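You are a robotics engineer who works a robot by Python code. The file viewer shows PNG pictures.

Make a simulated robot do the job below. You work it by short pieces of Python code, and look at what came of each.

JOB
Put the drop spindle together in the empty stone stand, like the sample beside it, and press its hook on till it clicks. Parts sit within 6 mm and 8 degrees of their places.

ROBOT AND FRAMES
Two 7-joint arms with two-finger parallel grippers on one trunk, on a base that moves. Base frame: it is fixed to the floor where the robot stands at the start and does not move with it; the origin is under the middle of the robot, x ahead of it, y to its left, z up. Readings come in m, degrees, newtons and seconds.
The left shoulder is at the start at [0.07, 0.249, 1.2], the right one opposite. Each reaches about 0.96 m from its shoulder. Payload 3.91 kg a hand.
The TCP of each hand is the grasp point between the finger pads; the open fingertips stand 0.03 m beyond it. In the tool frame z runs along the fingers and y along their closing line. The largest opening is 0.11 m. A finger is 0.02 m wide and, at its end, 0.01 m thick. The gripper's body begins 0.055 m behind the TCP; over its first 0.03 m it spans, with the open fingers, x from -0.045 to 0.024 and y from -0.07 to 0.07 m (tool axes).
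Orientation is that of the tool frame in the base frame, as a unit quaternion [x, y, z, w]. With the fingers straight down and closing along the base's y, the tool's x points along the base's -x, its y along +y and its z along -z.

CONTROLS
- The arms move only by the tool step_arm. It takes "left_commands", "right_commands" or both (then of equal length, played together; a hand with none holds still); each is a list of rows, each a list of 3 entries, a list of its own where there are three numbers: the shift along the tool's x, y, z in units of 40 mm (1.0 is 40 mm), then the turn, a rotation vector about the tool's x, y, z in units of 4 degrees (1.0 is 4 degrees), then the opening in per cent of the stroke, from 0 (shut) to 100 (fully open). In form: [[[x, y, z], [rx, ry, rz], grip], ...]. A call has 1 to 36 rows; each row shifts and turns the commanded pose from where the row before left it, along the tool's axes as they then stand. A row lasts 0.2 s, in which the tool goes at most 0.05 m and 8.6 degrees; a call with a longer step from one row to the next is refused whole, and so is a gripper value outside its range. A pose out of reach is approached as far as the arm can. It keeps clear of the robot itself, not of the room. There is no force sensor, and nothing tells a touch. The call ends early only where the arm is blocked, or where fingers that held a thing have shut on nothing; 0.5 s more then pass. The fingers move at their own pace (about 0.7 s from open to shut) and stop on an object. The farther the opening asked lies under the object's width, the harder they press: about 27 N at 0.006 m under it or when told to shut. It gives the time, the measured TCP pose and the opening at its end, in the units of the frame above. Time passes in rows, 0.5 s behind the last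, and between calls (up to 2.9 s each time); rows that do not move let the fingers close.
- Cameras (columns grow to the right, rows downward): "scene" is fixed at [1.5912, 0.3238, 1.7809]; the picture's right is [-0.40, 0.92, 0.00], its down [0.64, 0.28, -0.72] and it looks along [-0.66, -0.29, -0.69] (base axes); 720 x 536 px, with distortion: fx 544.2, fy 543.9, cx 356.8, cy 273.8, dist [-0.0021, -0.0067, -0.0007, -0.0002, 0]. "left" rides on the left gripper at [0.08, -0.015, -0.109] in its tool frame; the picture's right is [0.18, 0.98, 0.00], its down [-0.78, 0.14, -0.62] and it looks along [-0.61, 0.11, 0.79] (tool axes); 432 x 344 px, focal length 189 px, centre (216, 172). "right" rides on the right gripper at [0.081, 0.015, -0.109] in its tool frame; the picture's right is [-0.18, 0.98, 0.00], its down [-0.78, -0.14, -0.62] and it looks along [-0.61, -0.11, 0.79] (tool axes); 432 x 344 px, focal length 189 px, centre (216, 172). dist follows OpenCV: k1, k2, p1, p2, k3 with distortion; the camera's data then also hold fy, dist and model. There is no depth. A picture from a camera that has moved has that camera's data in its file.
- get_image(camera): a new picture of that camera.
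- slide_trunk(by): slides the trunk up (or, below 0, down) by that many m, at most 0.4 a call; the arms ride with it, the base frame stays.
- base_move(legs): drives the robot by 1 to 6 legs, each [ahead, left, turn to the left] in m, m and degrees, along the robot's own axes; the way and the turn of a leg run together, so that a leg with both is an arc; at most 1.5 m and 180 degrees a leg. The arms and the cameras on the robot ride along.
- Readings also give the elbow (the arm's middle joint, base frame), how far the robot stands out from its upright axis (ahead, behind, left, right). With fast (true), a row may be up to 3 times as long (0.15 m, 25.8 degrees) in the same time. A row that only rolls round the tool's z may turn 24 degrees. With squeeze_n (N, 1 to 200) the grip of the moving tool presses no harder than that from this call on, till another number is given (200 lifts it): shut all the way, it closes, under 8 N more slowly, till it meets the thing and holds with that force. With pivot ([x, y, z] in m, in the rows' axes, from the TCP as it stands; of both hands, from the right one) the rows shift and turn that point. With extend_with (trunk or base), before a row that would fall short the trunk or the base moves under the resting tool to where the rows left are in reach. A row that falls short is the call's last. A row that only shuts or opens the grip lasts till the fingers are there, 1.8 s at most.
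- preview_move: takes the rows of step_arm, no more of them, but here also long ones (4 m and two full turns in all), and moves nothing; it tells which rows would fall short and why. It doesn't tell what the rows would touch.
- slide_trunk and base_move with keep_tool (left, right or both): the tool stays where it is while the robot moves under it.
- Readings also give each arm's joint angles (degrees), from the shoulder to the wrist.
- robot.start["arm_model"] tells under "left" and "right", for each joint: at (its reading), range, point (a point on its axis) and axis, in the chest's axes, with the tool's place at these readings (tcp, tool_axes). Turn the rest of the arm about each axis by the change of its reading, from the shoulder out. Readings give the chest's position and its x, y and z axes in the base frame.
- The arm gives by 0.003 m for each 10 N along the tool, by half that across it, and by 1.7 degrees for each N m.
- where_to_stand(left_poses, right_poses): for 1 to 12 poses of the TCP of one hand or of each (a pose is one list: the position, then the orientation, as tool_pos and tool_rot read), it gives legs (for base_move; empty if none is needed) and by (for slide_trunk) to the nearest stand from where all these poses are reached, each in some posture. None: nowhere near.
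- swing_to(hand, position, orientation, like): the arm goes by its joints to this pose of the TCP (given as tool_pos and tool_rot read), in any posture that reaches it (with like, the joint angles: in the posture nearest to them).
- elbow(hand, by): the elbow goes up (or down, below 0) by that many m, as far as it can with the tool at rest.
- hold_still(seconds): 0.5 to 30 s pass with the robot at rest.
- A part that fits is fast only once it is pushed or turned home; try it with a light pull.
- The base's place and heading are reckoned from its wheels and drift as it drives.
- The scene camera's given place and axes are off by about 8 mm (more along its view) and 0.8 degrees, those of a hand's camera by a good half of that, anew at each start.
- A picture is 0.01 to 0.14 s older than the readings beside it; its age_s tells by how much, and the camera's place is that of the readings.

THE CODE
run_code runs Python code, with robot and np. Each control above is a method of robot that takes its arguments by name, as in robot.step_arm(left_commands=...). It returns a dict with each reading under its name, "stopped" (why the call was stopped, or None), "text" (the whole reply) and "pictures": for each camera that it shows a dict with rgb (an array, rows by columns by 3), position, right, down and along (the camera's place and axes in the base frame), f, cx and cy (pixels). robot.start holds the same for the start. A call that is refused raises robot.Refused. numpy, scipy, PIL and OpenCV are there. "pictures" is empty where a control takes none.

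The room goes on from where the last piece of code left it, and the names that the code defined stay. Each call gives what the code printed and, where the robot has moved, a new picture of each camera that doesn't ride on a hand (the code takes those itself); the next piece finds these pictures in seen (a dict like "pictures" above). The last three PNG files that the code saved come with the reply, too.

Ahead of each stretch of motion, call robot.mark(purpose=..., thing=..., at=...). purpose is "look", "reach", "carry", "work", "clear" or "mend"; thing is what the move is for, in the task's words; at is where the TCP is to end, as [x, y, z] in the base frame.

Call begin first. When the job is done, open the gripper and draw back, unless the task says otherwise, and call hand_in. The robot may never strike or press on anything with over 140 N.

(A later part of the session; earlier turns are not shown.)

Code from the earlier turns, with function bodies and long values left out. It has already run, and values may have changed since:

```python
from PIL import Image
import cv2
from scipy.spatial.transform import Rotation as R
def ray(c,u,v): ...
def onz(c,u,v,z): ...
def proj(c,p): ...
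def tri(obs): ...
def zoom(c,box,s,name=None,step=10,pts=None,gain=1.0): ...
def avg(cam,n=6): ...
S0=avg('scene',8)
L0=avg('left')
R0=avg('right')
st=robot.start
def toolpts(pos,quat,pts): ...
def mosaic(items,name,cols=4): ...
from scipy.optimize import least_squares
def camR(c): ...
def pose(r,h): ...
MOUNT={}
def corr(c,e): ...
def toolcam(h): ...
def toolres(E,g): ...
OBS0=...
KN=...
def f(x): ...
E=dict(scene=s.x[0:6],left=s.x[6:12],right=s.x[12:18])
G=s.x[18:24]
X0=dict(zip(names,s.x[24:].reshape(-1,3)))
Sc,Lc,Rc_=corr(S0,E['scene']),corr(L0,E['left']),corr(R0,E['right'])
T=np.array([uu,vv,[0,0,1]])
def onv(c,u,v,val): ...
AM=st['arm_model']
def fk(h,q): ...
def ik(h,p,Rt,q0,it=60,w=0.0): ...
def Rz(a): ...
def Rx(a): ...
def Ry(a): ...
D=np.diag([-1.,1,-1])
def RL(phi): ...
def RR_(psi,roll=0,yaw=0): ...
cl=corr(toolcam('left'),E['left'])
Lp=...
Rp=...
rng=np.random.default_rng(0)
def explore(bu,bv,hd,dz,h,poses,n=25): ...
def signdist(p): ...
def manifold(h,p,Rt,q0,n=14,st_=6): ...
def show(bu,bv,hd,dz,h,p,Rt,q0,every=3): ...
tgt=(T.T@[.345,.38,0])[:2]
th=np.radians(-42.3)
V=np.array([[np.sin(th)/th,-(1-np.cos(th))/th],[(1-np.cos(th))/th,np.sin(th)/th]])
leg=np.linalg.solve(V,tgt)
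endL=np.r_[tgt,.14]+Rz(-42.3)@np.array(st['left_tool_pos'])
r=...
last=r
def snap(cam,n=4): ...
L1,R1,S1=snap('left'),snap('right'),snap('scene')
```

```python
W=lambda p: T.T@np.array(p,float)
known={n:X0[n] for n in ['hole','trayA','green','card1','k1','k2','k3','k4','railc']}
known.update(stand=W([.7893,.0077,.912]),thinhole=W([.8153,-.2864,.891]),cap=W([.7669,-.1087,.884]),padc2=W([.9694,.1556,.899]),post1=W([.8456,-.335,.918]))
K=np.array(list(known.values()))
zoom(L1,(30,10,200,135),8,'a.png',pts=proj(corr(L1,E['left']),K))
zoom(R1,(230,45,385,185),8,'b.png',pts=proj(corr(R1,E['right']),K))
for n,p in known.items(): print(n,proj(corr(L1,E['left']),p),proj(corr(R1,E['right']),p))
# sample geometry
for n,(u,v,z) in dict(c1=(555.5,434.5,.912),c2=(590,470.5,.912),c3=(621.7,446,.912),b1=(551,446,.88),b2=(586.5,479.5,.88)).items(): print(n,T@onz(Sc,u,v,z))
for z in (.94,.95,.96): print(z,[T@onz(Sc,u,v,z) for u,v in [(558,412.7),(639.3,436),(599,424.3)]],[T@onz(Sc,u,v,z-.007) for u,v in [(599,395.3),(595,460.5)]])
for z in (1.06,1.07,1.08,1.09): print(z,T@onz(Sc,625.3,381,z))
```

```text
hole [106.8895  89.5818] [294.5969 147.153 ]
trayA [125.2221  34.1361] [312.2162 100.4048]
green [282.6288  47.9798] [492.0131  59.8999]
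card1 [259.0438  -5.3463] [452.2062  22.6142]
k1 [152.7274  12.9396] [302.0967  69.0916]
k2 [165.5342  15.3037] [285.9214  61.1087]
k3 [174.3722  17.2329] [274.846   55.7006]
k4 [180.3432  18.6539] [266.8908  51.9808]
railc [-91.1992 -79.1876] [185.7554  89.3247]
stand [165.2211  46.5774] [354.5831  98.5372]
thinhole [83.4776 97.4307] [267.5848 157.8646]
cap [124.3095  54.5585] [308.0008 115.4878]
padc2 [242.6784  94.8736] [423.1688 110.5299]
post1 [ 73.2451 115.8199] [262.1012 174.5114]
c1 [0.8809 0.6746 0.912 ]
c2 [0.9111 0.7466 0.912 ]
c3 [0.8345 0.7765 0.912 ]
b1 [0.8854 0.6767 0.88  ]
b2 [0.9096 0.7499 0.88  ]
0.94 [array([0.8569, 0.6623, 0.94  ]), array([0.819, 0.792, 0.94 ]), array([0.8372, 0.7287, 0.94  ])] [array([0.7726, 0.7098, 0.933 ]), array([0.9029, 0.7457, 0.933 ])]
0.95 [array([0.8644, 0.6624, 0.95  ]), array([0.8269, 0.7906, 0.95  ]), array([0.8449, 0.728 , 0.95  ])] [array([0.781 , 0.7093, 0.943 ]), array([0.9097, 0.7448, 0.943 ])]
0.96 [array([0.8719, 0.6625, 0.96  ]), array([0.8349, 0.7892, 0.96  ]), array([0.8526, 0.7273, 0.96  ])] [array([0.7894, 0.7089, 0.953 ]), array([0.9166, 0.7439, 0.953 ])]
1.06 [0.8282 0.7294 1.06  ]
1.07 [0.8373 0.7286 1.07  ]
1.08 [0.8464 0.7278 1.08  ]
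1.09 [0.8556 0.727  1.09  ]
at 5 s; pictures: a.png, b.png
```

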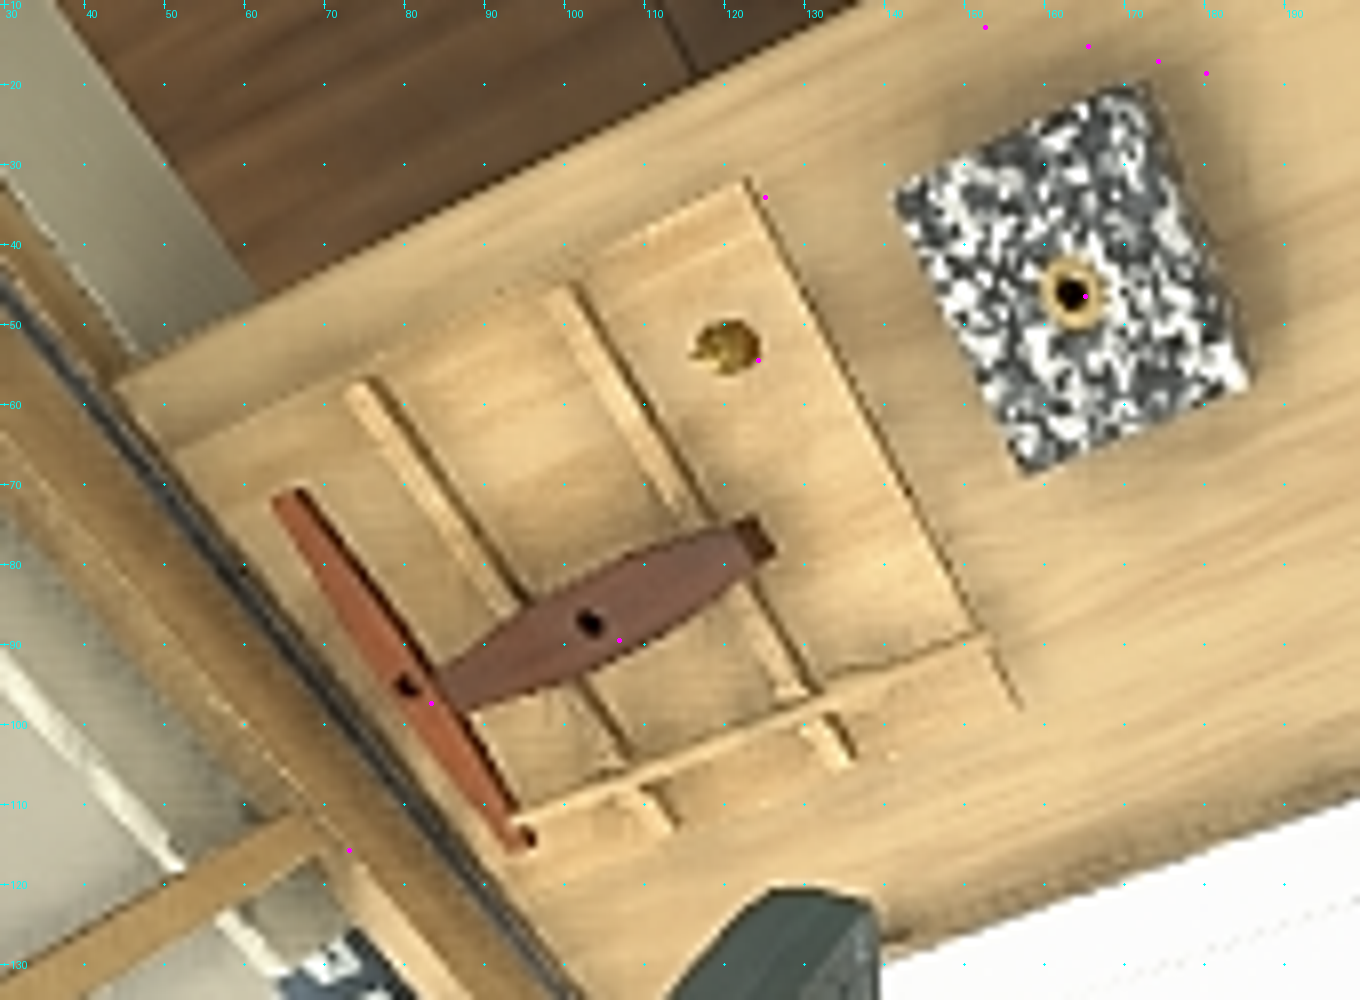

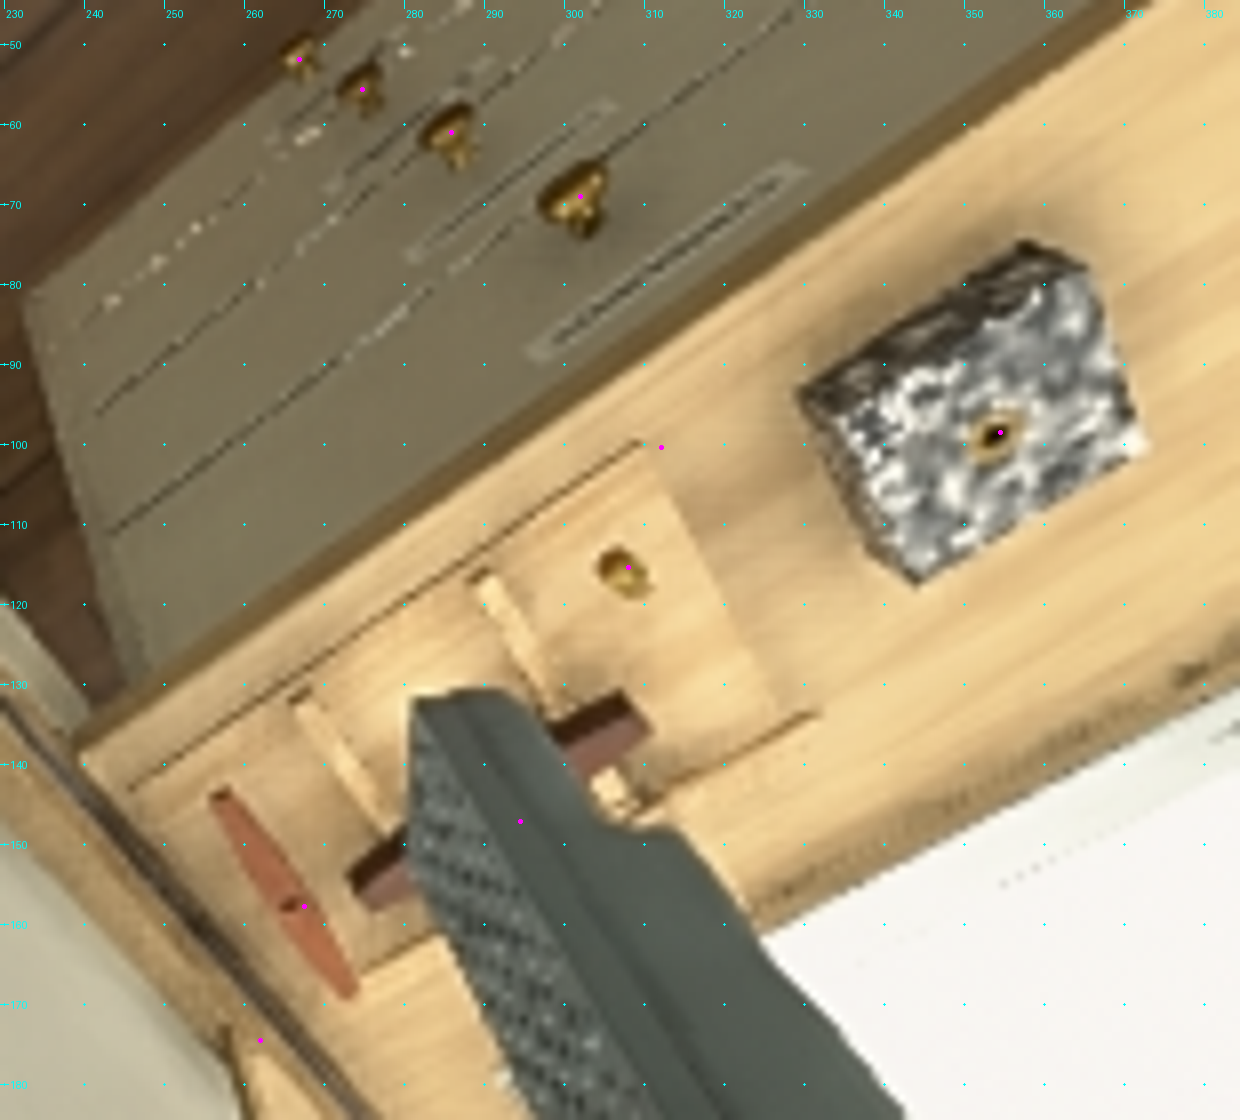

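```python
def chest(r=None):
    r=r or last; return np.array(r['chest position']),np.array(r['chest axes']).T
def ikT(h,p,Rt,q0):
    o,B=chest(); return ik(h,B.T@(W(p)-o),B.T@T.T@Rt,q0)
def fkT(h,q):
    o,B=chest(); p,Rt,pts,_=fk(h,q); return T@(B@p+o),T@B@Rt,(pts@B.T+o)@T.T
def maniT(h,p,Rt,q0,every=3):
    o,B=chest(); out=manifold(h,B.T@(W(p)-o),B.T@T.T@Rt,q0)[::every]
    for q in out:
        pts=fkT(h,q)[2]; print('  ',h,np.round(q),'el',np.round(pts[3],2),'sign',np.round(signdist(np.linspace(pts[3],pts[5],5)),3))
    return out
def cur(h):
    p,Rt=pose(last,h); return T@p,T@Rt
print(fkT('left',last['left_joint angles'])[0],cur('left')[0],cur('right')[0])
ms=maniT('left',[.815,.0,1.04],RL(45),[73,20,-101,77,-127,29,34])
for nme,p,Rt in [('thick',[.815,-.135,.92],RL(45)),('down',[.789,.065,.97],RL(45)),('top',[.789,.065,1.13],RL(45))]:
    print(nme); maniT('left',p,Rt,[73,20,-101,77,-127,29,34])
q1,_=ikT('left',[.815,.0,1.04],RL(45),[73,25,-101,90,-120,40,25]); print(q1)
q0=np.array(last['left_joint angles'])
for s_ in np.linspace(0,1,11):
    p,Rt,pts=fkT('left',q0+(q1-q0)*s_); print(p,Rt[:,2],pts[3])
```

```text
[0.8624 0.1157 1.3672] [0.8637 0.1098 1.3653] [ 0.4763 -0.2358  1.3491]
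   left [ 106.    5. -137.   99. -162.   15.  101.] el [0.89 0.38 1.44] sign [0.753 0.674 0.599 0.528 0.464]
   left [ 100.   11. -129.   99. -143.   19.   74.] el [0.91 0.41 1.4 ] sign [0.77  0.689 0.61  0.535 0.464]
   left [  89.   18. -114.   99. -131.   28.   49.] el [0.93 0.45 1.32] sign [0.794 0.709 0.626 0.544 0.464]
   left [  73.   22.  -93.   99. -128.   42.   30.] el [0.92 0.49 1.22] sign [0.817 0.728 0.64  0.552 0.464]
   left [  55.   19.  -71.   99. -133.   56.   14.] el [0.87 0.5  1.12] sign [0.826 0.736 0.645 0.555 0.464]
   left [  39.   10.  -50.   99. -141.   69.   -2.] el [0.79 0.48 1.04] sign [0.808 0.722 0.636 0.55  0.464]
   left [  26.   -4.  -31.   99. -152.   81.  -19.] el [0.69 0.43 0.99] sign [0.759 0.685 0.612 0.538 0.464]
   left [  20.  -19.  -18.   99. -164.   87.  -35.] el [0.6  0.37 0.99] sign [0.702 0.643 0.583 0.524 0.464]
thick
   left [  88.  -15. -145.   60. -164.    2.  109.] el [0.81 0.27 1.31] sign [0.606 0.531 0.463 0.396 0.329]
   left [  88.  -14. -143.   60. -142.    3.   84.] el [0.82 0.27 1.31] sign [0.61  0.534 0.465 0.397 0.329]
   left [  86.  -12. -138.   60. -119.    5.   57.] el [0.83 0.28 1.3 ] sign [0.618 0.541 0.47  0.4   0.329]
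   left [  79.   -6. -122.   60. -111.   15.   32.] el [0.84 0.31 1.25] sign [0.644 0.564 0.486 0.408 0.329]
   left [  66.   -1.  -99.   60. -119.   28.   15.] el [0.84 0.35 1.17] sign [0.679 0.592 0.504 0.417 0.329]
   left [  53.   -2.  -74.   60. -131.   40.    0.] el [0.8  0.37 1.1 ] sign [0.697 0.605 0.513 0.421 0.329]
   left [  40.   -9.  -50.   60. -144.   50.  -15.] el [0.73 0.36 1.05] sign [0.69  0.6   0.51  0.42  0.329]
   left [  31.  -20.  -27.   60. -159.   57.  -32.] el [0.65 0.33 1.03] sign [0.66  0.578 0.495 0.412 0.329]
down
   left [  91.   18. -129.  106. -163.   26.   83.] el [0.93 0.46 1.33] sign [0.799 0.727 0.659 0.594 0.529]
   left [  79.   25. -114.  106. -149.   31.   57.] el [0.93 0.5  1.26] sign [0.837 0.758 0.681 0.605 0.529]
   left [  63.   28.  -95.  106. -142.   40.   35.] el [0.91 0.54 1.17] sign [0.873 0.787 0.701 0.615 0.529]
   left [  45.   27.  -73.  106. -141.   51.   16.] el [0.85 0.56 1.08] sign [0.894 0.803 0.712 0.62  0.529]
   left [  28.   18.  -52.  106. -144.   63.   -2.] el [0.77 0.56 1.01] sign [0.886 0.797 0.708 0.618 0.529]
   left [  15.    4.  -33.  106. -151.   74.  -21.] el [0.65 0.51 0.96] sign [0.842 0.764 0.686 0.607 0.529]
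   left [   7.  -15.  -16.  106. -162.   83.  -41.] el [0.54 0.44 0.96] sign [0.766 0.707 0.647 0.588 0.529]
top
   left [ 122.   11. -139.  116. -163.   16.  108.] el [0.87 0.44 1.53] sign [0.839 0.758 0.679 0.604 0.533]
   left [ 116.   17. -131.  116. -142.   21.   82.] el [0.9  0.47 1.49] sign [0.851 0.768 0.688 0.609 0.533]
   left [ 104.   25. -117.  116. -129.   31.   58.] el [0.93 0.51 1.42] sign [0.864 0.78  0.697 0.614 0.533]
   left [  86.   30.  -97.  116. -125.   45.   40.] el [0.94 0.53 1.31] sign [0.872 0.786 0.702 0.618 0.533]
   left [  66.   28.  -75.  116. -127.   61.   27.] el [0.92 0.54 1.2 ] sign [0.871 0.785 0.7   0.616 0.533]
   left [  48.   21.  -54.  116. -133.   76.   13.] el [0.86 0.52 1.09] sign [0.85  0.77  0.69  0.61  0.533]
   left [  33.    7.  -37.  116. -143.   90.   -3.] el [0.76 0.47 1.01] sign [0.801 0.733 0.665 0.597 0.533]
   left [  23.  -11.  -22.  116. -157.  101.  -22.] el [0.65 0.4  0.99] sign [0.73  0.68  0.63  0.58  0.533]
[  75.4999   21.3529  -96.8433   98.7867 -128.2948   39.6796   32.6345]
[0.8624 0.1157 1.3672] [-0.     -0.0025 -1.    ] [0.9227 0.4444 1.3963]
[0.9214 0.0589 1.3445] [ 0.2966 -0.2598 -0.919 ] [0.9254 0.4464 1.3804]
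[0.9735 0.0133 1.3515] [ 0.5654 -0.4689 -0.6786] [0.9275 0.4489 1.3645]
[ 0.9976 -0.0225  1.3779] [ 0.6947 -0.6373 -0.3335] [0.9291 0.4517 1.3486]
[ 0.983  -0.0506  1.4038] [ 0.6291 -0.7773  0.0099] [0.9301 0.4549 1.3328]
[ 0.9339 -0.0713  1.4075] [ 0.391  -0.8896  0.2359] [0.9305 0.4585 1.317 ]
[ 0.8677 -0.082   1.3744] [ 0.0718 -0.9608  0.2677] [0.9303 0.4625 1.3013]
[ 0.8079 -0.0793  1.3039] [-0.2049 -0.9737  0.0999] [0.9296 0.4669 1.2857]
[ 0.775  -0.0622  1.2094] [-0.3309 -0.9227 -0.1977] [0.9283 0.4717 1.2704]
[ 0.7788 -0.0338  1.1137] [-0.2546 -0.8234 -0.5071] [0.9265 0.4768 1.2552]
[0.815 0.    1.04 ] [ 0.     -0.7071 -0.7071] [0.9241 0.4823 1.2403]
at 5 s; pictures: none, as the robot has not moved
```

```python
def fl(p): return [float(x) for x in p]
def mark(purpose,thing,p): robot.mark(purpose=purpose,thing=thing,at=fl(W(p)))
def quatW(Rt): return fl(R.from_matrix(T.T@Rt).as_quat())
def rep(h):
    p,Rt=cur(h); print(h,'p',p,'x',Rt[:,0],'z',Rt[:,2],'w',last[h+'_gripper_width'],'q',last[h+'_joint angles'],'el',np.round(T@last[h+'_elbow'],3),'stopped',last['stopped'],'trunk',last['chest position'][2])
pv=[.815,.0,1.04]
mark('reach','thick arm of the spindle',pv)
try:
    last=robot.swing_to(hand='left',position=fl(W(pv)),orientation=quatW(RL(45)),like=fl(q1)); print(last['text'])
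    rep('left')
    L2=snap('left'); zoom(L2,(0,0,432,240),3,'a.png',step=20)
except robot.Refused as e: print('refused',e)
```

```text
t: 11.4
left_tool_pos: [0.7959, -0.1769, 1.0383]
left_tool_rot: [-0.578, 0.72, -0.239, -0.3]
left_gripper_width: 0.11
left_joint angles: [74.6, 22.3, -95.6, 99.5, -128.3, 40.1, 31.7]
left_elbow: [1.0027, 0.2752, 1.2367]
right_tool_pos: [0.4114, -0.3349, 1.3498]
right_tool_rot: [0.369, 0.929, 0.002, 0.0]
right_gripper_width: 0.11
right_joint angles: [3.2, 113.6, 12.7, 113.6, 118.0, -94.1, 26.7]
right_elbow: [0.0628, -0.2058, 1.5034]
trunk travel left (down, up): [-0.776, 0.164]
robot x, y, heading: [0.4262, 0.2929, -43.4]
stands out: [0.663, 0.29, 0.448, 0.701]
chest position: [0.4265, 0.2898, 1.3396]
chest axes: [[0.7274, -0.6862, -0.0032], [0.6863, 0.7274, 0.0015], [0.0013, -0.0033, 1.0]]
left p [0.8153 0.0001 1.0383] x [ 0.0017 -0.7056  0.7086] z [-0.002  -0.7086 -0.7056] w 0.11 q [74.6, 22.3, -95.6, 99.5, -128.3, 40.1, 31.7] el [0.919 0.486 1.237] stopped None trunk 1.3396
at 11 s; pictures: scene, a.png
```

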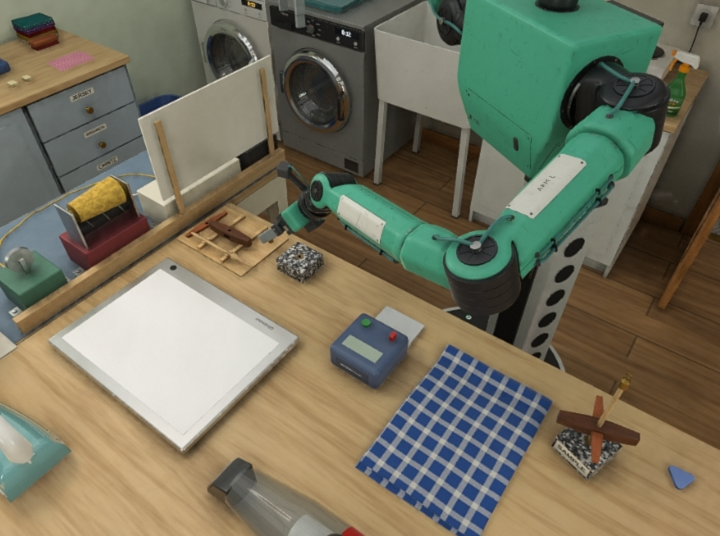

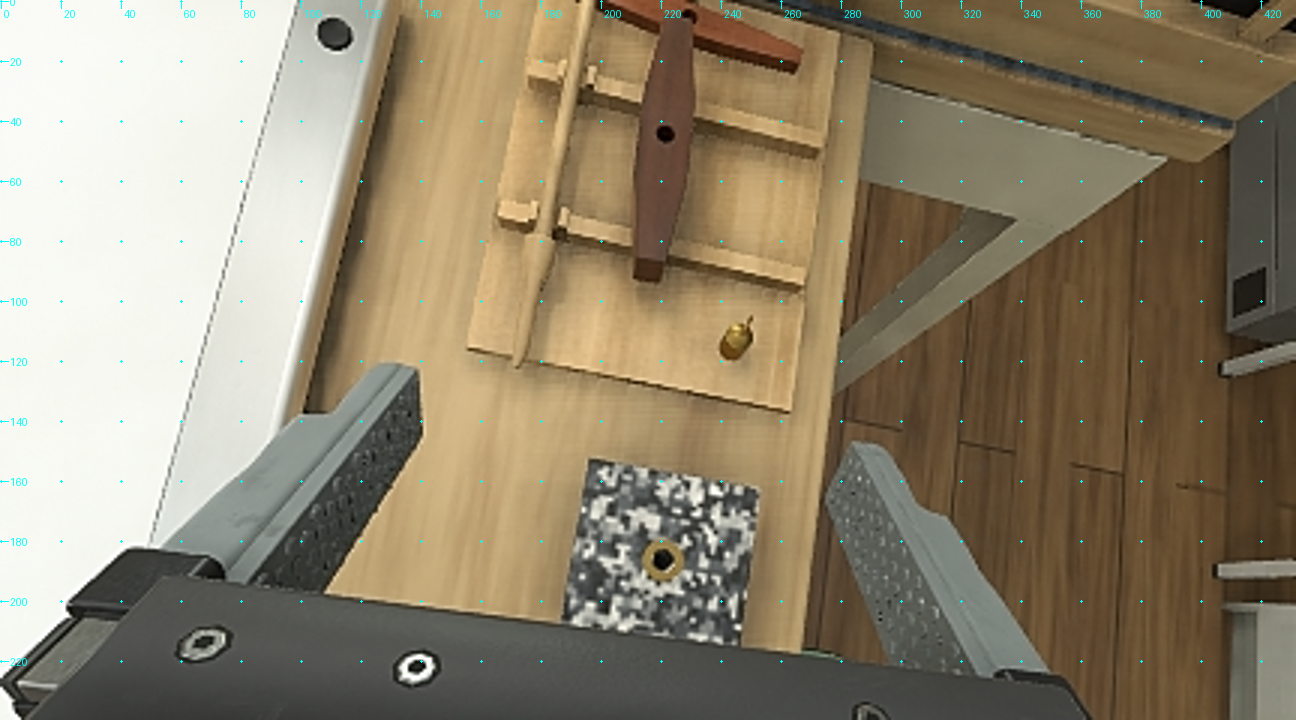

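```python
R2=snap('right')
print(R1['position'],R2['position'],R1['along'],R2['along'],R1['right'],R2['right'])
g=lambda c,b: cv2.cvtColor(c['rgb'],cv2.COLOR_RGB2GRAY)[b[1]:b[3],b[0]:b[2]].astype(np.float32)
print(cv2.phaseCorrelate(g(R1,(320,60,384,124)),g(R2,(320,60,384,124))))
for c in (L2,R2):
    p,Rt=c['tool']; print(Rt.T@(c['position']-p))
print('cmd-based',(T.T@RL(45)).T@(L2['position']-W(pv)),(T.T@RL(45)).T@camR(L2))
zoom(L2,(150,0,300,140),8,'a.png')
zoom(L2,(180,145,260,220),12,'b.png')
```

```text
[ 0.3653 -0.2689  1.4586] [ 0.364  -0.2689  1.4581] [ 0.3651 -0.4949 -0.7885] [ 0.3652 -0.4936 -0.7893] [0.8061 0.5918 0.0018] [0.8066 0.5911 0.0036]
((0.40408922372298406, 0.3624696371806806), 0.7898425729945302)
[ 0.0816 -0.0135 -0.1107]
[ 0.0799  0.0159 -0.1081]
cmd-based [ 0.0801 -0.0142 -0.1097] [[ 0.1805 -0.7757 -0.6048]
 [ 0.9836  0.142   0.1113]
 [-0.0004 -0.6149  0.7886]]
at 11 s; pictures: a.png, b.png
```

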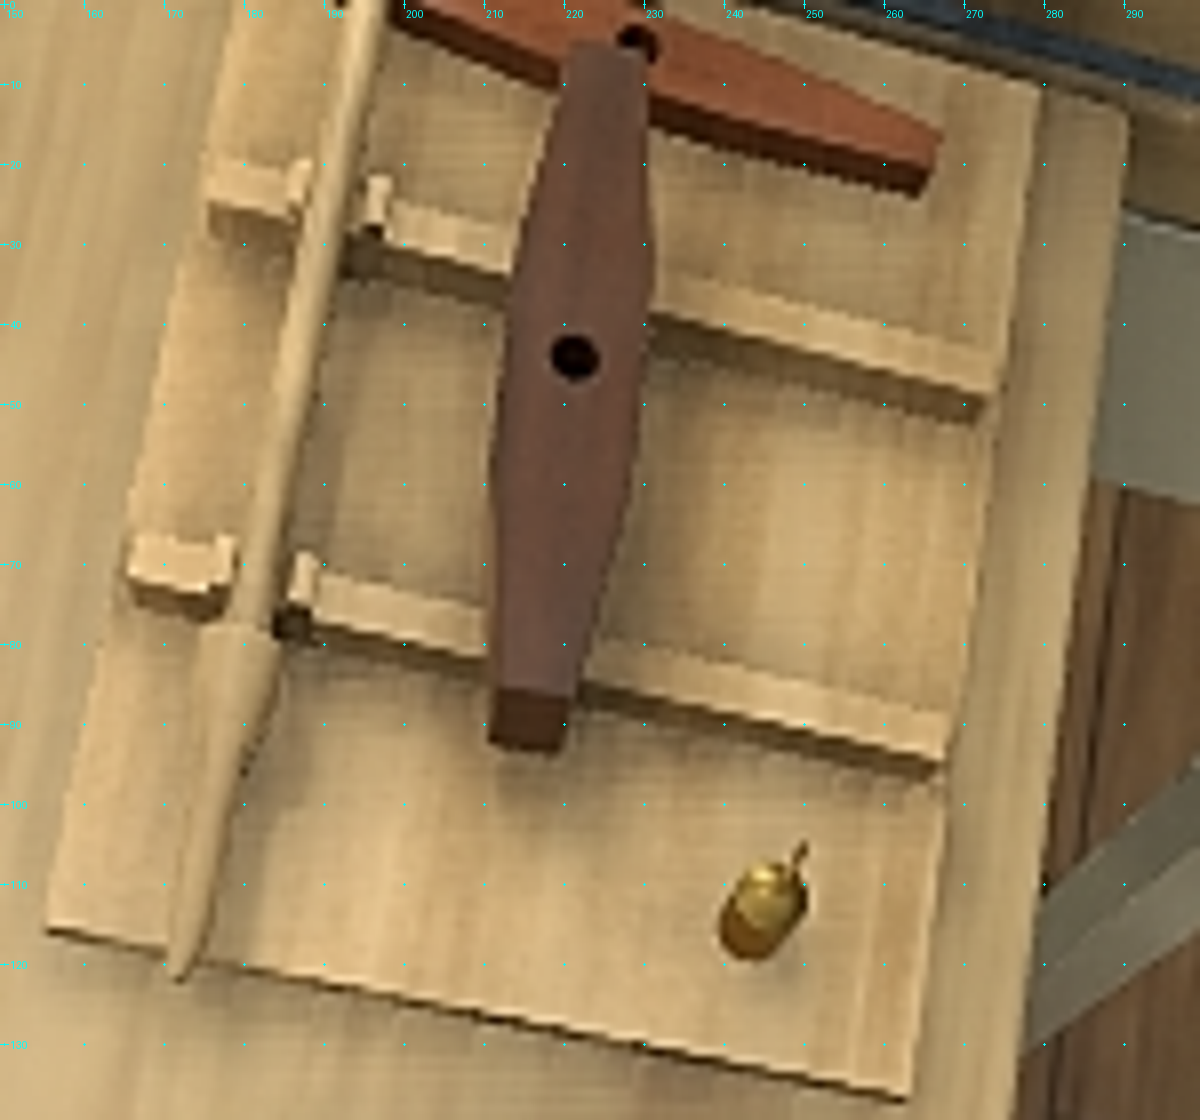

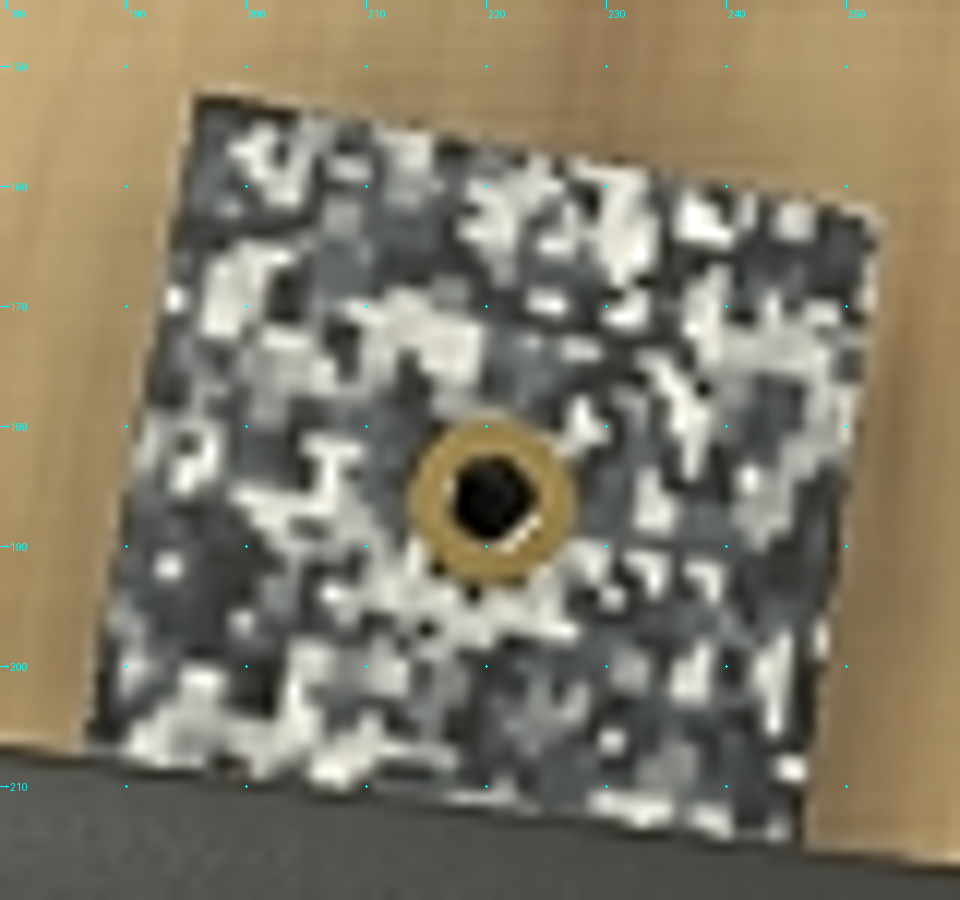

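```python
a_=np.arcsin(.1781); tl=np.arcsin(.6163)
for h,sg in (('left',-1),('right',1)):
    M0=np.array([[0,1,0],[-np.cos(tl),0,-np.sin(tl)],[-np.sin(tl),0,np.cos(tl)]]).T
    Z=Rz(sg*np.degrees(a_)); MOUNT[h]=(Z@[.0818,0,-.109],Z@M0)
print(MOUNT)
def toolof(c):
    p,M=MOUNT[c['cam']]; Rt=camR(c)@M.T; return T@(c['position']-Rt@p),T@Rt
def inT(c):
    d=dict(c)
    for k in ('position','right','down','along'): d[k]=T@c[k]
    return d
VIEWS=dict(S0=S0,L0=L0,R0=R0,L1=L1,R1=R1,L2=L2)
vn=lambda c:[k for k in VIEWS if VIEWS[k] is c][0]
OBS={n:{vn(c):(u,v,.4) for c,u,v in o} for n,o in OBS0.items()}
def add(view,sig=.35,**kw):
    for n,uv in kw.items(): OBS.setdefault(n,{})[view]=(uv[0],uv[1],uv[2] if len(uv)>2 else sig)
def blob(c,u,v,rad,frac=.5,ch=0):
    im=c['rgb'][...,ch].astype(float); yy,xx=np.mgrid[:im.shape[0],:im.shape[1]]
    for k in range(4):
        rr=np.hypot(xx-u,yy-v); m=rr<=rad; ring=(rr>rad-1)&(rr<=rad+.7)
        bg=np.percentile(im[ring],35); lo=im[m].min(); w=np.clip((bg-im)/(bg-lo)*1.6-.3,0,1)*m
        u,v=(w*xx).sum()/w.sum(),(w*yy).sum()/w.sum()
    print('blob',round(u,2),round(v,2),'d',round(2*np.sqrt(w.sum()/np.pi),2)); return (u,v,.15)
add('S0',stand=blob(S0,299,256,2.5),hole=blob(S0,229,229.7,2.5),dot=blob(S0,172.8,267.3,5),thinhole=(206,222.3),trayB=(241,275.3),st1=(297.5,241.3,.6),st2=(322.7,254,.6),st4=(275.7,259,.6))
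add('L1',stand=blob(L1,163.4,46.3,3),hole=blob(L1,103.2,87.5,2.8),thinhole=(80.4,95.1),trayA=(122.3,31.8),st1=(140.7,34),st2=(172.5,19.3),st3=(186,58),st4=(157.5,69.3),rail1=(74,57.6,.5),rail2=(99.3,45.8,.5))
add('R1',stand=blob(R1,353.7,98.9,2.6),thinhole=(266,157.5),trayA=(309.8,99.7),st1=(344,117.7),st2=(329,93.7,50),rail1=(267.5,132.3,.5),rail2=(290,117.2,.5))
del OBS['st2']['R1']; del OBS['st1']['R1']; add('R1',st4=(344,117.7),st3=(373.5,100,.6),st2=(365.3,77.7,.6))
add('L2',stand=blob(L2,220.5,186,5.3),hole=blob(L2,221.3,44.2,4.5),dot=blob(L2,111,11,8),trayA=(263,136.5),trayB=(155.3,115.3),st1=(195.6,152.2),st2=(253,161.8),rail1=(274.7,46.5,.5),rail2=(267.7,92,.5))
OLD={'L0','R0'}
def BA(verbose=True,sp=.0004,sr=.001):
    global E,G,X,CV
    nm=[n for n in OBS if len(OBS[n])>1]; hv=[k for k in VIEWS if k[0]!='S']
    def cams(x):
        E=dict(scene=x[0:6],left=x[6:12],right=x[12:18]); dr=x[24:27]; vx=x[27:27+6*len(hv)].reshape(-1,6); C={}
        for k,c in VIEWS.items():
            e=E[c['cam']]+(vx[hv.index(k)] if k in hv else 0); d=inT(corr(c,e))
            if k in OLD or k[0]=='S':
                Z=Rz(np.degrees(dr[2]))
                for kk in ('position','right','down','along'): d[kk]=Z@d[kk]
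                d['position']=d['position']+[dr[0],dr[1],0]
            C[k]=d
        return E,dr,vx,C
    n0=27+6*len(hv)
    idx={k:[(i,OBS[n][k]) for i,n in enumerate(nm) if k in OBS[n]] for k in VIEWS}
    def f(x):
        E,dr,vx,C=cams(x); X=x[n0:].reshape(-1,3); pr=np.array([.003,.003,.006,.006,.006,.006])
        res=[E['scene']/np.array([.006,.006,.01,.01,.01,.01]),E['left']/pr,E['right']/pr,dr/.02,(vx/np.array([sp]*3+[sr]*3)).ravel(),toolres(E,x[18:24])]
        cs=corr(S0,E['scene'])
        for p,uv in KN: res.append((proj(cs,p)-uv)/1.2)
        for k,l in idx.items():
            if l:
                o=np.array([a[1] for a in l]); res.append(((proj(C[k],X[[a[0] for a in l]])-o[:,:2])/o[:,2:]).ravel())
        res.append(extra(dict(zip(nm,X)),E,C))
        return np.concatenate(res)
    x0=np.r_[E['scene'],E['left'],E['right'],G,np.zeros(3+6*len(hv))]
    C=cams(x0)[3]; x0=np.r_[x0,np.ravel([tri([(C[k],o[0],o[1]) for k,o in OBS[n].items()])[0] for n in nm])]
    s=least_squares(f,x0,loss='soft_l1',f_scale=1.5,x_scale=.003)
    E,dr,vx,CV=cams(s.x); G=s.x[18:24]; X=dict(zip(nm,s.x[n0:].reshape(-1,3)))
    sd=np.sqrt(np.diag(np.linalg.inv(s.jac.T@s.jac)))
    print('cost',s.cost,len(s.fun)-len(x0),E,G,dr); print('sd',sd[6:18])
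    if verbose:
        for k,v in zip(hv,vx): print(k,np.round(v*1000,1))
        for i,n in enumerate(nm): print(n,X[n],np.round(sd[n0+3*i:n0+3*i+3]*1000,1),{k:np.round(proj(CV[k],X[n])-o[:2],1).tolist() for k,o in OBS[n].items()})
def extra(X,E,C): return np.zeros(0)
BA()
```

```text
{'left': (array([ 0.0805, -0.0146, -0.109 ]), array([[ 0.1781, -0.7749, -0.6064],
       [ 0.984 ,  0.1403,  0.1098],
       [ 0.    , -0.6163,  0.7875]])), 'right': (array([ 0.0805,  0.0146, -0.109 ]), array([[-0.1781, -0.7749, -0.6064],
       [ 0.984 , -0.1403, -0.1098],
       [ 0.    , -0.6163,  0.7875]]))}
blob 299.02 256.15 d 2.45
blob 229.1 229.83 d 2.33
blob 172.86 267.3 d 5.58
blob 163.47 46.3 d 4.0
blob 103.27 87.5 d 2.96
blob 353.93 98.93 d 2.6
blob 220.46 186.05 d 6.66
blob 221.32 44.21 d 5.7
blob 111.03 10.94 d 10.36
cost 559.3090626043744 105 {'scene': array([ 0.0051,  0.0016, -0.0097, -0.0092,  0.0077, -0.0007]), 'left': array([ 0.0035, -0.0006,  0.0116, -0.0017, -0.0025, -0.0058]), 'right': array([ 0.0016, -0.004 , -0.0012,  0.0018, -0.0011, -0.002 ])} [ 0.0096  0.0294  0.0233 -0.0635  0.0452  0.0248] [-0.0035  0.0088 -0.0186]
sd [0.0002 0.0005 0.0006 0.0015 0.0013 0.0009 0.0003 0.0006 0.0006 0.0017
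 0.0015 0.001 ]
L0 [-0.1  0.  -0.3  0.2 -0.6 -0.1]
R0 [ 0.1 -0.  -0.  -0.   0.1 -0. ]
L1 [-0.1  0.1 -0.  -0.1 -0.1 -0.8]
R1 [-0.  -0.   0.   0.1 -0.1 -0. ]
L2 [-0.   0.1  0.  -0.3 -0.1  0.4]
hole [ 0.8143 -0.1985  0.9163] [0.5 0.9 1.1] {'S0': [-0.0, 0.1], 'L0': [-0.0, 0.1], 'R0': [0.0, 0.2], 'L1': [0.1, -0.0], 'L2': [0.1, -0.0]}
trayA [ 0.727  -0.0846  0.8842] [0.6 0.7 1.4] {'S0': [0.1, 0.1], 'L0': [-0.2, -0.3], 'L1': [-0.0, 0.2], 'R1': [0.2, 0.0], 'L2': [0.1, 0.1]}
rail1 [ 0.7289 -0.2345  0.8941] [0.8 1.  1.3] {'S0': [0.4, 0.0], 'L0': [-0.3, -0.0], 'R0': [0.4, -0.1], 'L1': [-0.4, 0.1], 'R1': [-0.2, -0.0], 'L2': [-1.2, 0.0]}
rail2 [ 0.7311 -0.155   0.8936] [0.7 1.  1.4] {'S0': [0.6, -0.0], 'L0': [0.1, 0.0], 'L1': [-0.5, 0.2], 'R1': [-0.1, -0.1], 'L2': [-0.4, -0.3]}
card1 [0.7788 0.2431 0.8856] [1.5 1.1 1.6] {'S0': [0.0, 0.1], 'L0': [-0.5, 0.0], 'R0': [0.3, -0.2]}
card2 [0.7801 0.3409 0.8841] [1.8 1.3 1.9] {'S0': [-0.0, 0.0], 'L0': [0.0, -0.0]}
green [0.889  0.2612 0.9461] [1.6 1.1 1.6] {'S0': [0.4, -0.1], 'L0': [-0.1, 0.4], 'R0': [-0.5, -0.1]}
dot [ 0.9778 -0.2244  0.9015] [0.8 1.  1.2] {'S0': [-0.0, -0.0], 'L0': [0.1, 0.1], 'L2': [0.0, 0.0]}
chalk [0.8236 0.8762 0.8807] [3.2 3.1 2.5] {'S0': [-0.0, 0.0], 'L0': [0.0, 0.0]}
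cloth [0.7959 0.4083 0.8853] [2.  1.5 1.9] {'S0': [-0.3, 0.0], 'L0': [0.4, -0.0]}
k1 [ 0.6961 -0.0353  0.7177] [1.5 1.2 2.8] {'L0': [-0.1, 0.2], 'R0': [0.0, -0.2]}
k2 [ 0.6957 -0.0358  0.5294] [1.8 1.4 4.3] {'L0': [-0.0, 0.0], 'R0': [0.0, -0.0]}
k3 [ 0.6967 -0.0358  0.3372] [2.2 1.7 6.4] {'L0': [0.1, -0.2], 'R0': [-0.0, 0.3]}
k4 [ 0.698  -0.0366  0.15  ] [2.6 1.9 8.8] {'L0': [0.1, -0.2], 'R0': [-0.0, 0.2]}
railc [ 0.4515 -0.3293  0.9184] [1.2 1.5 2.1] {'S0': [-0.4, 0.0], 'R0': [0.1, -0.1]}
whitebox [ 0.6087 -0.3542  0.9599] [1.3 1.3 1.6] {'S0': [0.1, 0.0], 'R0': [-0.1, 0.0]}
stand [0.7887 0.0038 0.915 ] [0.5 0.6 1.2] {'S0': [0.1, 0.0], 'L1': [0.0, -0.0], 'R1': [0.1, -0.1], 'L2': [-0.0, -0.1]}
thinhole [ 0.8092 -0.2897  0.8947] [0.9 1.2 1.6] {'S0': [0.1, 0.0], 'L1': [-0.1, 0.2], 'R1': [-0.0, -0.1]}
trayB [ 0.8949 -0.0881  0.885 ] [0.7 1.  1.7] {'S0': [0.1, 0.0], 'L2': [-0.0, -0.1]}
st1 [ 0.7659 -0.0455  0.9157] [2.2 2.  7.4] {'S0': [-8.4, 1.5], 'L1': [0.1, 10.2], 'L2': [46.0, 0.3]}
st2 [0.7408 0.0254 0.9023] [ 4.4  9.7 11.6] {'S0': [-3.8, -1.5], 'L1': [-10.1, -0.6], 'R1': [-11.3, 0.4], 'L2': [-2.5, 44.5]}
st4 [ 0.8271 -0.036   0.9142] [0.8 0.8 1.7] {'S0': [-0.1, -0.1], 'L1': [0.1, -0.1], 'R1': [-0.1, 0.1]}
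st3 [0.83   0.0444 0.9134] [0.9 0.9 2.6] {'L1': [0.1, -0.1], 'R1': [-0.1, 0.3]}
at 11 s; pictures: none, as the robot has not moved
```

```python
del OBS['st2']['L2']; add('L2',st4=(195.6,152.2),st1=(253,161.8)); del OBS['rail1']['L2']
BA(False)
for n in ['hole','stand','thinhole','trayA','trayB','rail2','st1','st2','st3','st4']: print(n,X[n])
c=CV['L2']; zh=X['hole'][2]
for n,(u,v,z) in dict(tA=(211.3,85.2,zh),tB=(221.3,86.4,zh),tC=(219.8,4.3,zh),tD=(229.5,5.8,zh),tE=(210.5,58,zh),tF=(228.4,60,zh),tG=(213.6,30,zh),tH=(231.5,32,zh),
  tip=(171.7,122,.898),bl=(174.5,77,.898),br=(184.7,79,.898),sl=(183.3,50,.898),sr=(188.7,50,.898),s0=(196.3,0,.898),s1=(181,74,.898),tl=(171.8,107,.898),tr=(177.2,107,.898),
  capb=(243.3,115.7,.884),capl=(239.4,115.7,.884),capt=(246.4,111,.900),hook=(250,104.6,.92),
  th1=(267.5,16.3,.893),th2=(266.3,21,.893),th3=(264.3,24,.884)).items(): print(n,onz(c,u,v,z))
c=CV['L1']
for n,(u,v,z) in dict(top=(93,112.2,.898),tip=(153,89.3,.898),t1=(64.5,71.3,.893),t2=(94,115.8,.893),capb=(121.5,52.7,.884),hook=(115.5,54,.92),postl=(66,111.5,.918),postr=(70,116.5,.918)).items(): print(n,onz(c,u,v,z))
print(toolof(L2),toolof(R2))
```

```text
cost 30.8878699688235 103 {'scene': array([ 0.0058,  0.001 , -0.0097, -0.0096,  0.0073, -0.0006]), 'left': array([ 0.0035, -0.0006,  0.0116, -0.0017, -0.0022, -0.006 ]), 'right': array([ 0.0016, -0.0039, -0.0012,  0.0018, -0.0008, -0.002 ])} [ 0.0096  0.0294  0.0233 -0.0635  0.0452  0.0248] [-0.0035  0.0085 -0.0182]
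sd [0.0002 0.0005 0.0006 0.0015 0.0013 0.0009 0.0003 0.0006 0.0006 0.0017
 0.0015 0.001 ]
hole [ 0.8144 -0.1982  0.9165]
stand [0.7887 0.004  0.9153]
thinhole [ 0.8093 -0.2895  0.8949]
trayA [ 0.7271 -0.0845  0.8845]
trayB [ 0.8949 -0.088   0.8852]
rail2 [ 0.7312 -0.1547  0.8938]
st1 [ 0.7483 -0.0352  0.9143]
st2 [0.7507 0.0467 0.9138]
st3 [0.83   0.0445 0.914 ]
st4 [ 0.8275 -0.0359  0.9146]
tA [ 0.8201 -0.1331  0.9165]
tB [ 0.806  -0.1343  0.9165]
tC [ 0.8251 -0.2613  0.9165]
tD [ 0.8106 -0.2628  0.9165]
tE [ 0.8268 -0.1733  0.9165]
tF [ 0.8012 -0.1762  0.9165]
tG [ 0.8284 -0.2176  0.9165]
tH [ 0.8023 -0.2211  0.9165]
tip [ 0.8677 -0.0775  0.898 ]
bl [ 0.8747 -0.1457  0.898 ]
br [ 0.8597 -0.1458  0.898 ]
sl [ 0.8688 -0.1911  0.898 ]
sr [ 0.861 -0.193  0.898]
s0 [ 0.8623 -0.2796  0.898 ]
s1 [ 0.8662 -0.1524  0.898 ]
tl [ 0.8711 -0.0996  0.898 ]
tr [ 0.8636 -0.101   0.898 ]
capb [ 0.7626 -0.113   0.884 ]
capl [ 0.7688 -0.1118  0.884 ]
capt [ 0.7623 -0.1137  0.9   ]
hook [ 0.7631 -0.1139  0.92  ]
th1 [ 0.7442 -0.2877  0.893 ]
th2 [ 0.7453 -0.2786  0.893 ]
th3 [ 0.7456 -0.2819  0.884 ]
top [ 0.8618 -0.2888  0.898 ]
tip [ 0.868  -0.0803  0.898 ]
t1 [ 0.745  -0.2835  0.893 ]
t2 [ 0.8727 -0.2979  0.893 ]
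capb [ 0.7626 -0.1143  0.884 ]
hook [ 0.7617 -0.1142  0.92  ]
postl [ 0.8302 -0.347   0.918 ]
postr [ 0.8461 -0.348   0.918 ]
(array([0.8145, 0.0005, 1.0403]), array([[ 0.0024, -1.    , -0.0001],
       [-0.7058, -0.0016, -0.7084],
       [ 0.7084,  0.0018, -0.7058]])) (array([ 0.4752, -0.2369,  1.3489]), array([[-0.8575,  0.5145,  0.0002],
       [ 0.5145,  0.8575,  0.0046],
       [ 0.0022,  0.0041, -1.    ]]))
at 11 s; pictures: none, as the robot has not moved
```

```python
from scipy.interpolate import PchipInterpolator
CMD={'left':toolof(L2),'right':toolof(R2)}; GR={'left':100.,'right':100.}
def pct(w): return float(np.clip(w/.11*100,0,100))
def path(h,wps,n=None,vmax=.04,wmax=7.5,start=None):
    """wps: list of (p,R,grip% or None) in table frame -> list of (p,R,g)"""
    p0,R0_=start or CMD[h]; P_=[np.array(p0)];Rs=[R0_];Gs=[GR[h]]
    for p,Rt,g_ in wps: P_.append(np.array(p,float));Rs.append(Rt);Gs.append(Gs[-1] if g_ is None else g_)
    d=[max(np.linalg.norm(P_[i+1]-P_[i])/vmax,np.degrees(R.from_matrix(Rs[i].T@Rs[i+1]).magnitude())/wmax,1e-3) for i in range(len(wps))]
    s=np.r_[0,np.cumsum(d)]; fp=PchipInterpolator(s,np.array(P_)) 
    def at(t):
        i=min(np.searchsorted(s,t,side='right')-1,len(d)-1); a=(t-s[i])/d[i]
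        return fp(t),Rs[i]@R.from_rotvec(a*R.from_matrix(Rs[i].T@Rs[i+1]).as_rotvec()).as_matrix(),Gs[i]+a*(Gs[i+1]-Gs[i])
    N=n or int(np.ceil(s[-1]+1.6))
    while True:
        w=np.minimum(1,np.minimum(np.arange(N)+1,N-np.arange(N))/2.6); ts=np.cumsum(w)/w.sum()*s[-1]
        out=[at(min(t,s[-1])) for t in ts]
        pp=np.array([P_[0]]+[o[0] for o in out])
        if n or np.linalg.norm(np.diff(pp,axis=0),axis=1).max()<.049: return out
        N+=1
def torows(h,pl,start=None):
    p,Rt=start or CMD[h]; rows=[]
    for q,Rq,g_ in pl:
        rows.append([fl(Rt.T@(q-p)/.04),fl(np.degrees(R.from_matrix(Rt.T@Rq).as_rotvec())/4),float(np.clip(g_,0,100))]); p,Rt=q,Rq
    return rows
def both(left=None,right=None,n=None,**k):
    d={h:w for h,w in (('left',left),('right',right)) if w}
    N=n or max(len(path(h,w,**k)) for h,w in d.items())
    return {h:path(h,w,n=N,**k) for h,w in d.items()}
def prev(pl):
    r=robot.preview_move(**{h+'_commands':torows(h,v) for h,v in pl.items()}); print('preview',len(list(pl.values())[0]),r['text']); return r['text'].startswith('every row')
def run(pl,**kw):
    global last
    last=robot.step_arm(**{h+'_commands':torows(h,v) for h,v in pl.items()},**kw)
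    for h,v in pl.items():
        CMD[h]=(np.array(v[-1][0]),v[-1][1]); GR[h]=v[-1][2]; rep(h)
        c=snap(h,1); p,Rt=toolof(c); print('   cam-cmd mm',np.round((p-CMD[h][0])*1000,1),'deg',np.round(np.degrees(R.from_matrix(Rt@CMD[h][1].T).as_rotvec()),2),'read-cmd',np.round((cur(h)[0]-CMD[h][0])*1000,1))
    if last['stopped']: print(last['text'])
    return not last['stopped']
def tcp(F,Rt,z=.03): return np.array(F,float)-z*Rt[:,2]
Cc=np.array([.81,-.02,1.13])
for phi,psi,off in [(40,20,.04),(45,20,.045),(45,30,.05),(50,30,.05)]:
    pL=tcp(Cc+[0,.021,-.005],RL(phi)); pR=tcp(Cc+[-off,0,-.002],RR_(psi))
    print(phi,psi,off); prev(dict(left=[(pL,RL(phi),24)]*3,right=[(pR-[.1,0,0],RR_(psi),12),(pR-[.02,0,0],RR_(psi),12),(pR,RR_(psi),12)]))
def RS(phi=0,yaw=0): return Rz(yaw)@Rx(-phi)@Rz(-90)@D
print('shaft');maniT('right',[.865,-.2,.92],RS(),[66,24,-78,61,68,-61,80]);
print('stand');maniT('right',[.77,.004,1.005],RR_(90,0,-10),[30,24,-50,100,0,-40,60]);
```

```text
40 20 0.04
preview 3 every row is in reach
45 20 0.045
preview 3 every row is in reach
45 30 0.05
preview 3 every row is in reach
50 30 0.05
preview 3 every row is in reach
shaft
   right [  92.   13. -147.   53.  134.  -50.   81.] el [ 0.58 -0.14  1.34] sign [0.235 0.193 0.162 0.145 0.13 ]
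   right [  87.   19. -130.   53.  115.  -57.   87.] el [ 0.55 -0.16  1.31] sign [0.197 0.167 0.148 0.139 0.13 ]
   right [  77.   24. -105.   53.   93.  -67.   90.] el [ 0.52 -0.18  1.25] sign [0.161 0.147 0.141 0.135 0.13 ]
   right [ 67.  24. -80.  53.  73. -78.  88.] el [ 0.51 -0.17  1.2 ] sign [0.16  0.152 0.145 0.137 0.13 ]
   right [ 57.  20. -55.  53.  52. -87.  83.] el [ 0.5  -0.14  1.14] sign [0.189 0.174 0.16  0.145 0.13 ]
   right [ 49.  12. -31.  53.  31. -95.  75.] el [ 0.51 -0.09  1.1 ] sign [0.237 0.21  0.183 0.157 0.13 ]
   right [ 46.   3.  -8.  53.   8. -98.  64.] el [ 0.53 -0.04  1.08] sign [0.294 0.253 0.212 0.171 0.13 ]
   right [ 46.  -8.  14.  53. -16. -98.  53.] el [0.57 0.02 1.08] sign [0.35  0.295 0.24  0.185 0.13 ]
stand
   right [  79.   31. -138.  113.  -44.  -83.  132.] el [ 0.48 -0.21  1.26] sign [0.135 0.182 0.244 0.305 0.367]
   right [  63.   41. -116.  113.  -52.  -70.  120.] el [ 0.39 -0.22  1.19] sign [0.129 0.173 0.237 0.302 0.367]
   right [ 43.  44. -91. 113. -56. -57. 109.] el [ 0.33 -0.2   1.12] sign [0.191 0.203 0.248 0.307 0.367]
   right [ 24.  41. -67. 113. -59. -43.  98.] el [ 0.27 -0.15  1.06] sign [0.265 0.254 0.275 0.319 0.367]
   right [  7.  33. -45. 113. -56. -29.  83.] el [ 0.23 -0.07  1.  ] sign [0.349 0.32  0.317 0.339 0.367]
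   right [ -2.  22. -31. 113. -43. -18.  60.] el [0.22 0.01 0.97] sign [0.42  0.379 0.358 0.359 0.367]
   right [ -6.  15. -24. 113. -22. -13.  33.] el [0.22 0.06 0.95] sign [0.461 0.414 0.383 0.372 0.367]
   right [ -8.  10. -19. 113.   1. -12.   6.] el [0.22 0.09 0.95] sign [0.49  0.438 0.401 0.381 0.367]
   right [-10.   5. -15. 113.  23. -13. -21.] el [0.23 0.13 0.94] sign [0.519 0.462 0.418 0.39  0.367]
   right [-11.  -3.  -9. 113.  44. -19. -48.] el [0.25 0.18 0.95] sign [0.558 0.496 0.443 0.404 0.367]
at 11 s; pictures: scene
```

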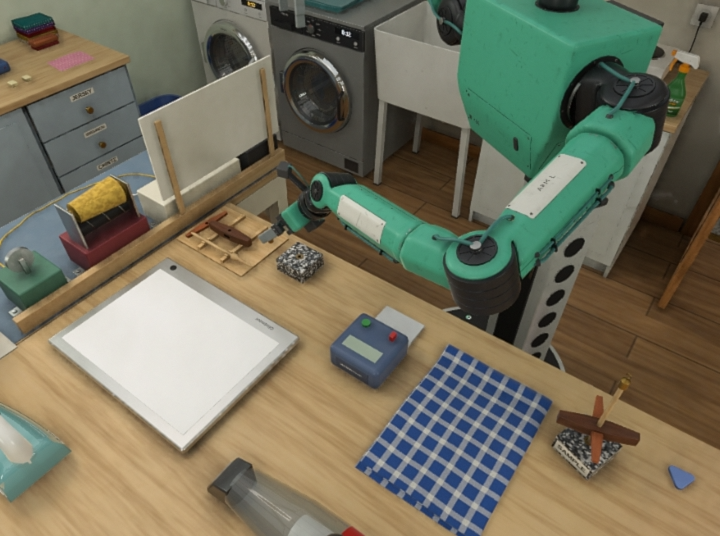

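```python
prev(dict(left=[(tcp(Cc,RL(20)),RL(20),24)],right=[(tcp(Cc+[-.01,0,0],RR_(0)),RR_(0),12)]))
RG=Rz(2.1)@RL(45); ax=Rz(2.1)@[0,1,0]
Fg=np.r_[X['hole'][:2],.900]+.021*ax
pg=tcp(Fg,RG); pre=pg+[0,.015,.04]
pl=both(left=[(pre,RG,pct(.044))],right=[([.64,-.13,1.12],RS(0,15),pct(.05))])
mark('reach','thick arm of the spindle',pre)
if prev(pl):
    run(pl); L3=snap('left');R3=snap('right')
    zoom(L3,(0,0,432,240),3,'a.png',step=20);zoom(R3,(0,0,432,240),3,'b.png',step=20)
```

```text
preview 1 right hand would fall short: row 1 (row 1: joint 1, 2 at its end (1 is at the shoulder); short by 0.044 m and 3.0 degrees; another posture of the arm reaches the last pose; with extend_with the robot looks for a place from which the rows are in reach)
preview 10 every row is in reach
left p [ 0.8127 -0.1421  0.9599] x [ 0.0234 -0.7057  0.7081] z [ 0.0239 -0.7077 -0.7061] w 0.044 q [69.4, -0.1, -97.5, 65.6, -122.8, 31.6, 22.7] el [0.852 0.35  1.196] stopped None trunk 1.3398
   cam-cmd mm [ 1.  -1.2 -0.2] deg [-0.11 -0.   -0.2 ] read-cmd [-0.1 -1.1 -1.3]
right p [ 0.6393 -0.128   1.1211] x [-0.261   0.9653 -0.0029] z [ 0.0034 -0.0021 -1.    ] w 0.05 q [-48.0, 137.0, 30.3, 117.4, 107.2, -53.6, 96.9] el [ 0.345 -0.222  1.528] stopped None trunk 1.3398
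   cam-cmd mm [0.8 1.1 1.5] deg [ 0.   -0.21  0.21] read-cmd [-0.7  2.   1.1]
at 15 s; pictures: scene, a.png, b.png
```

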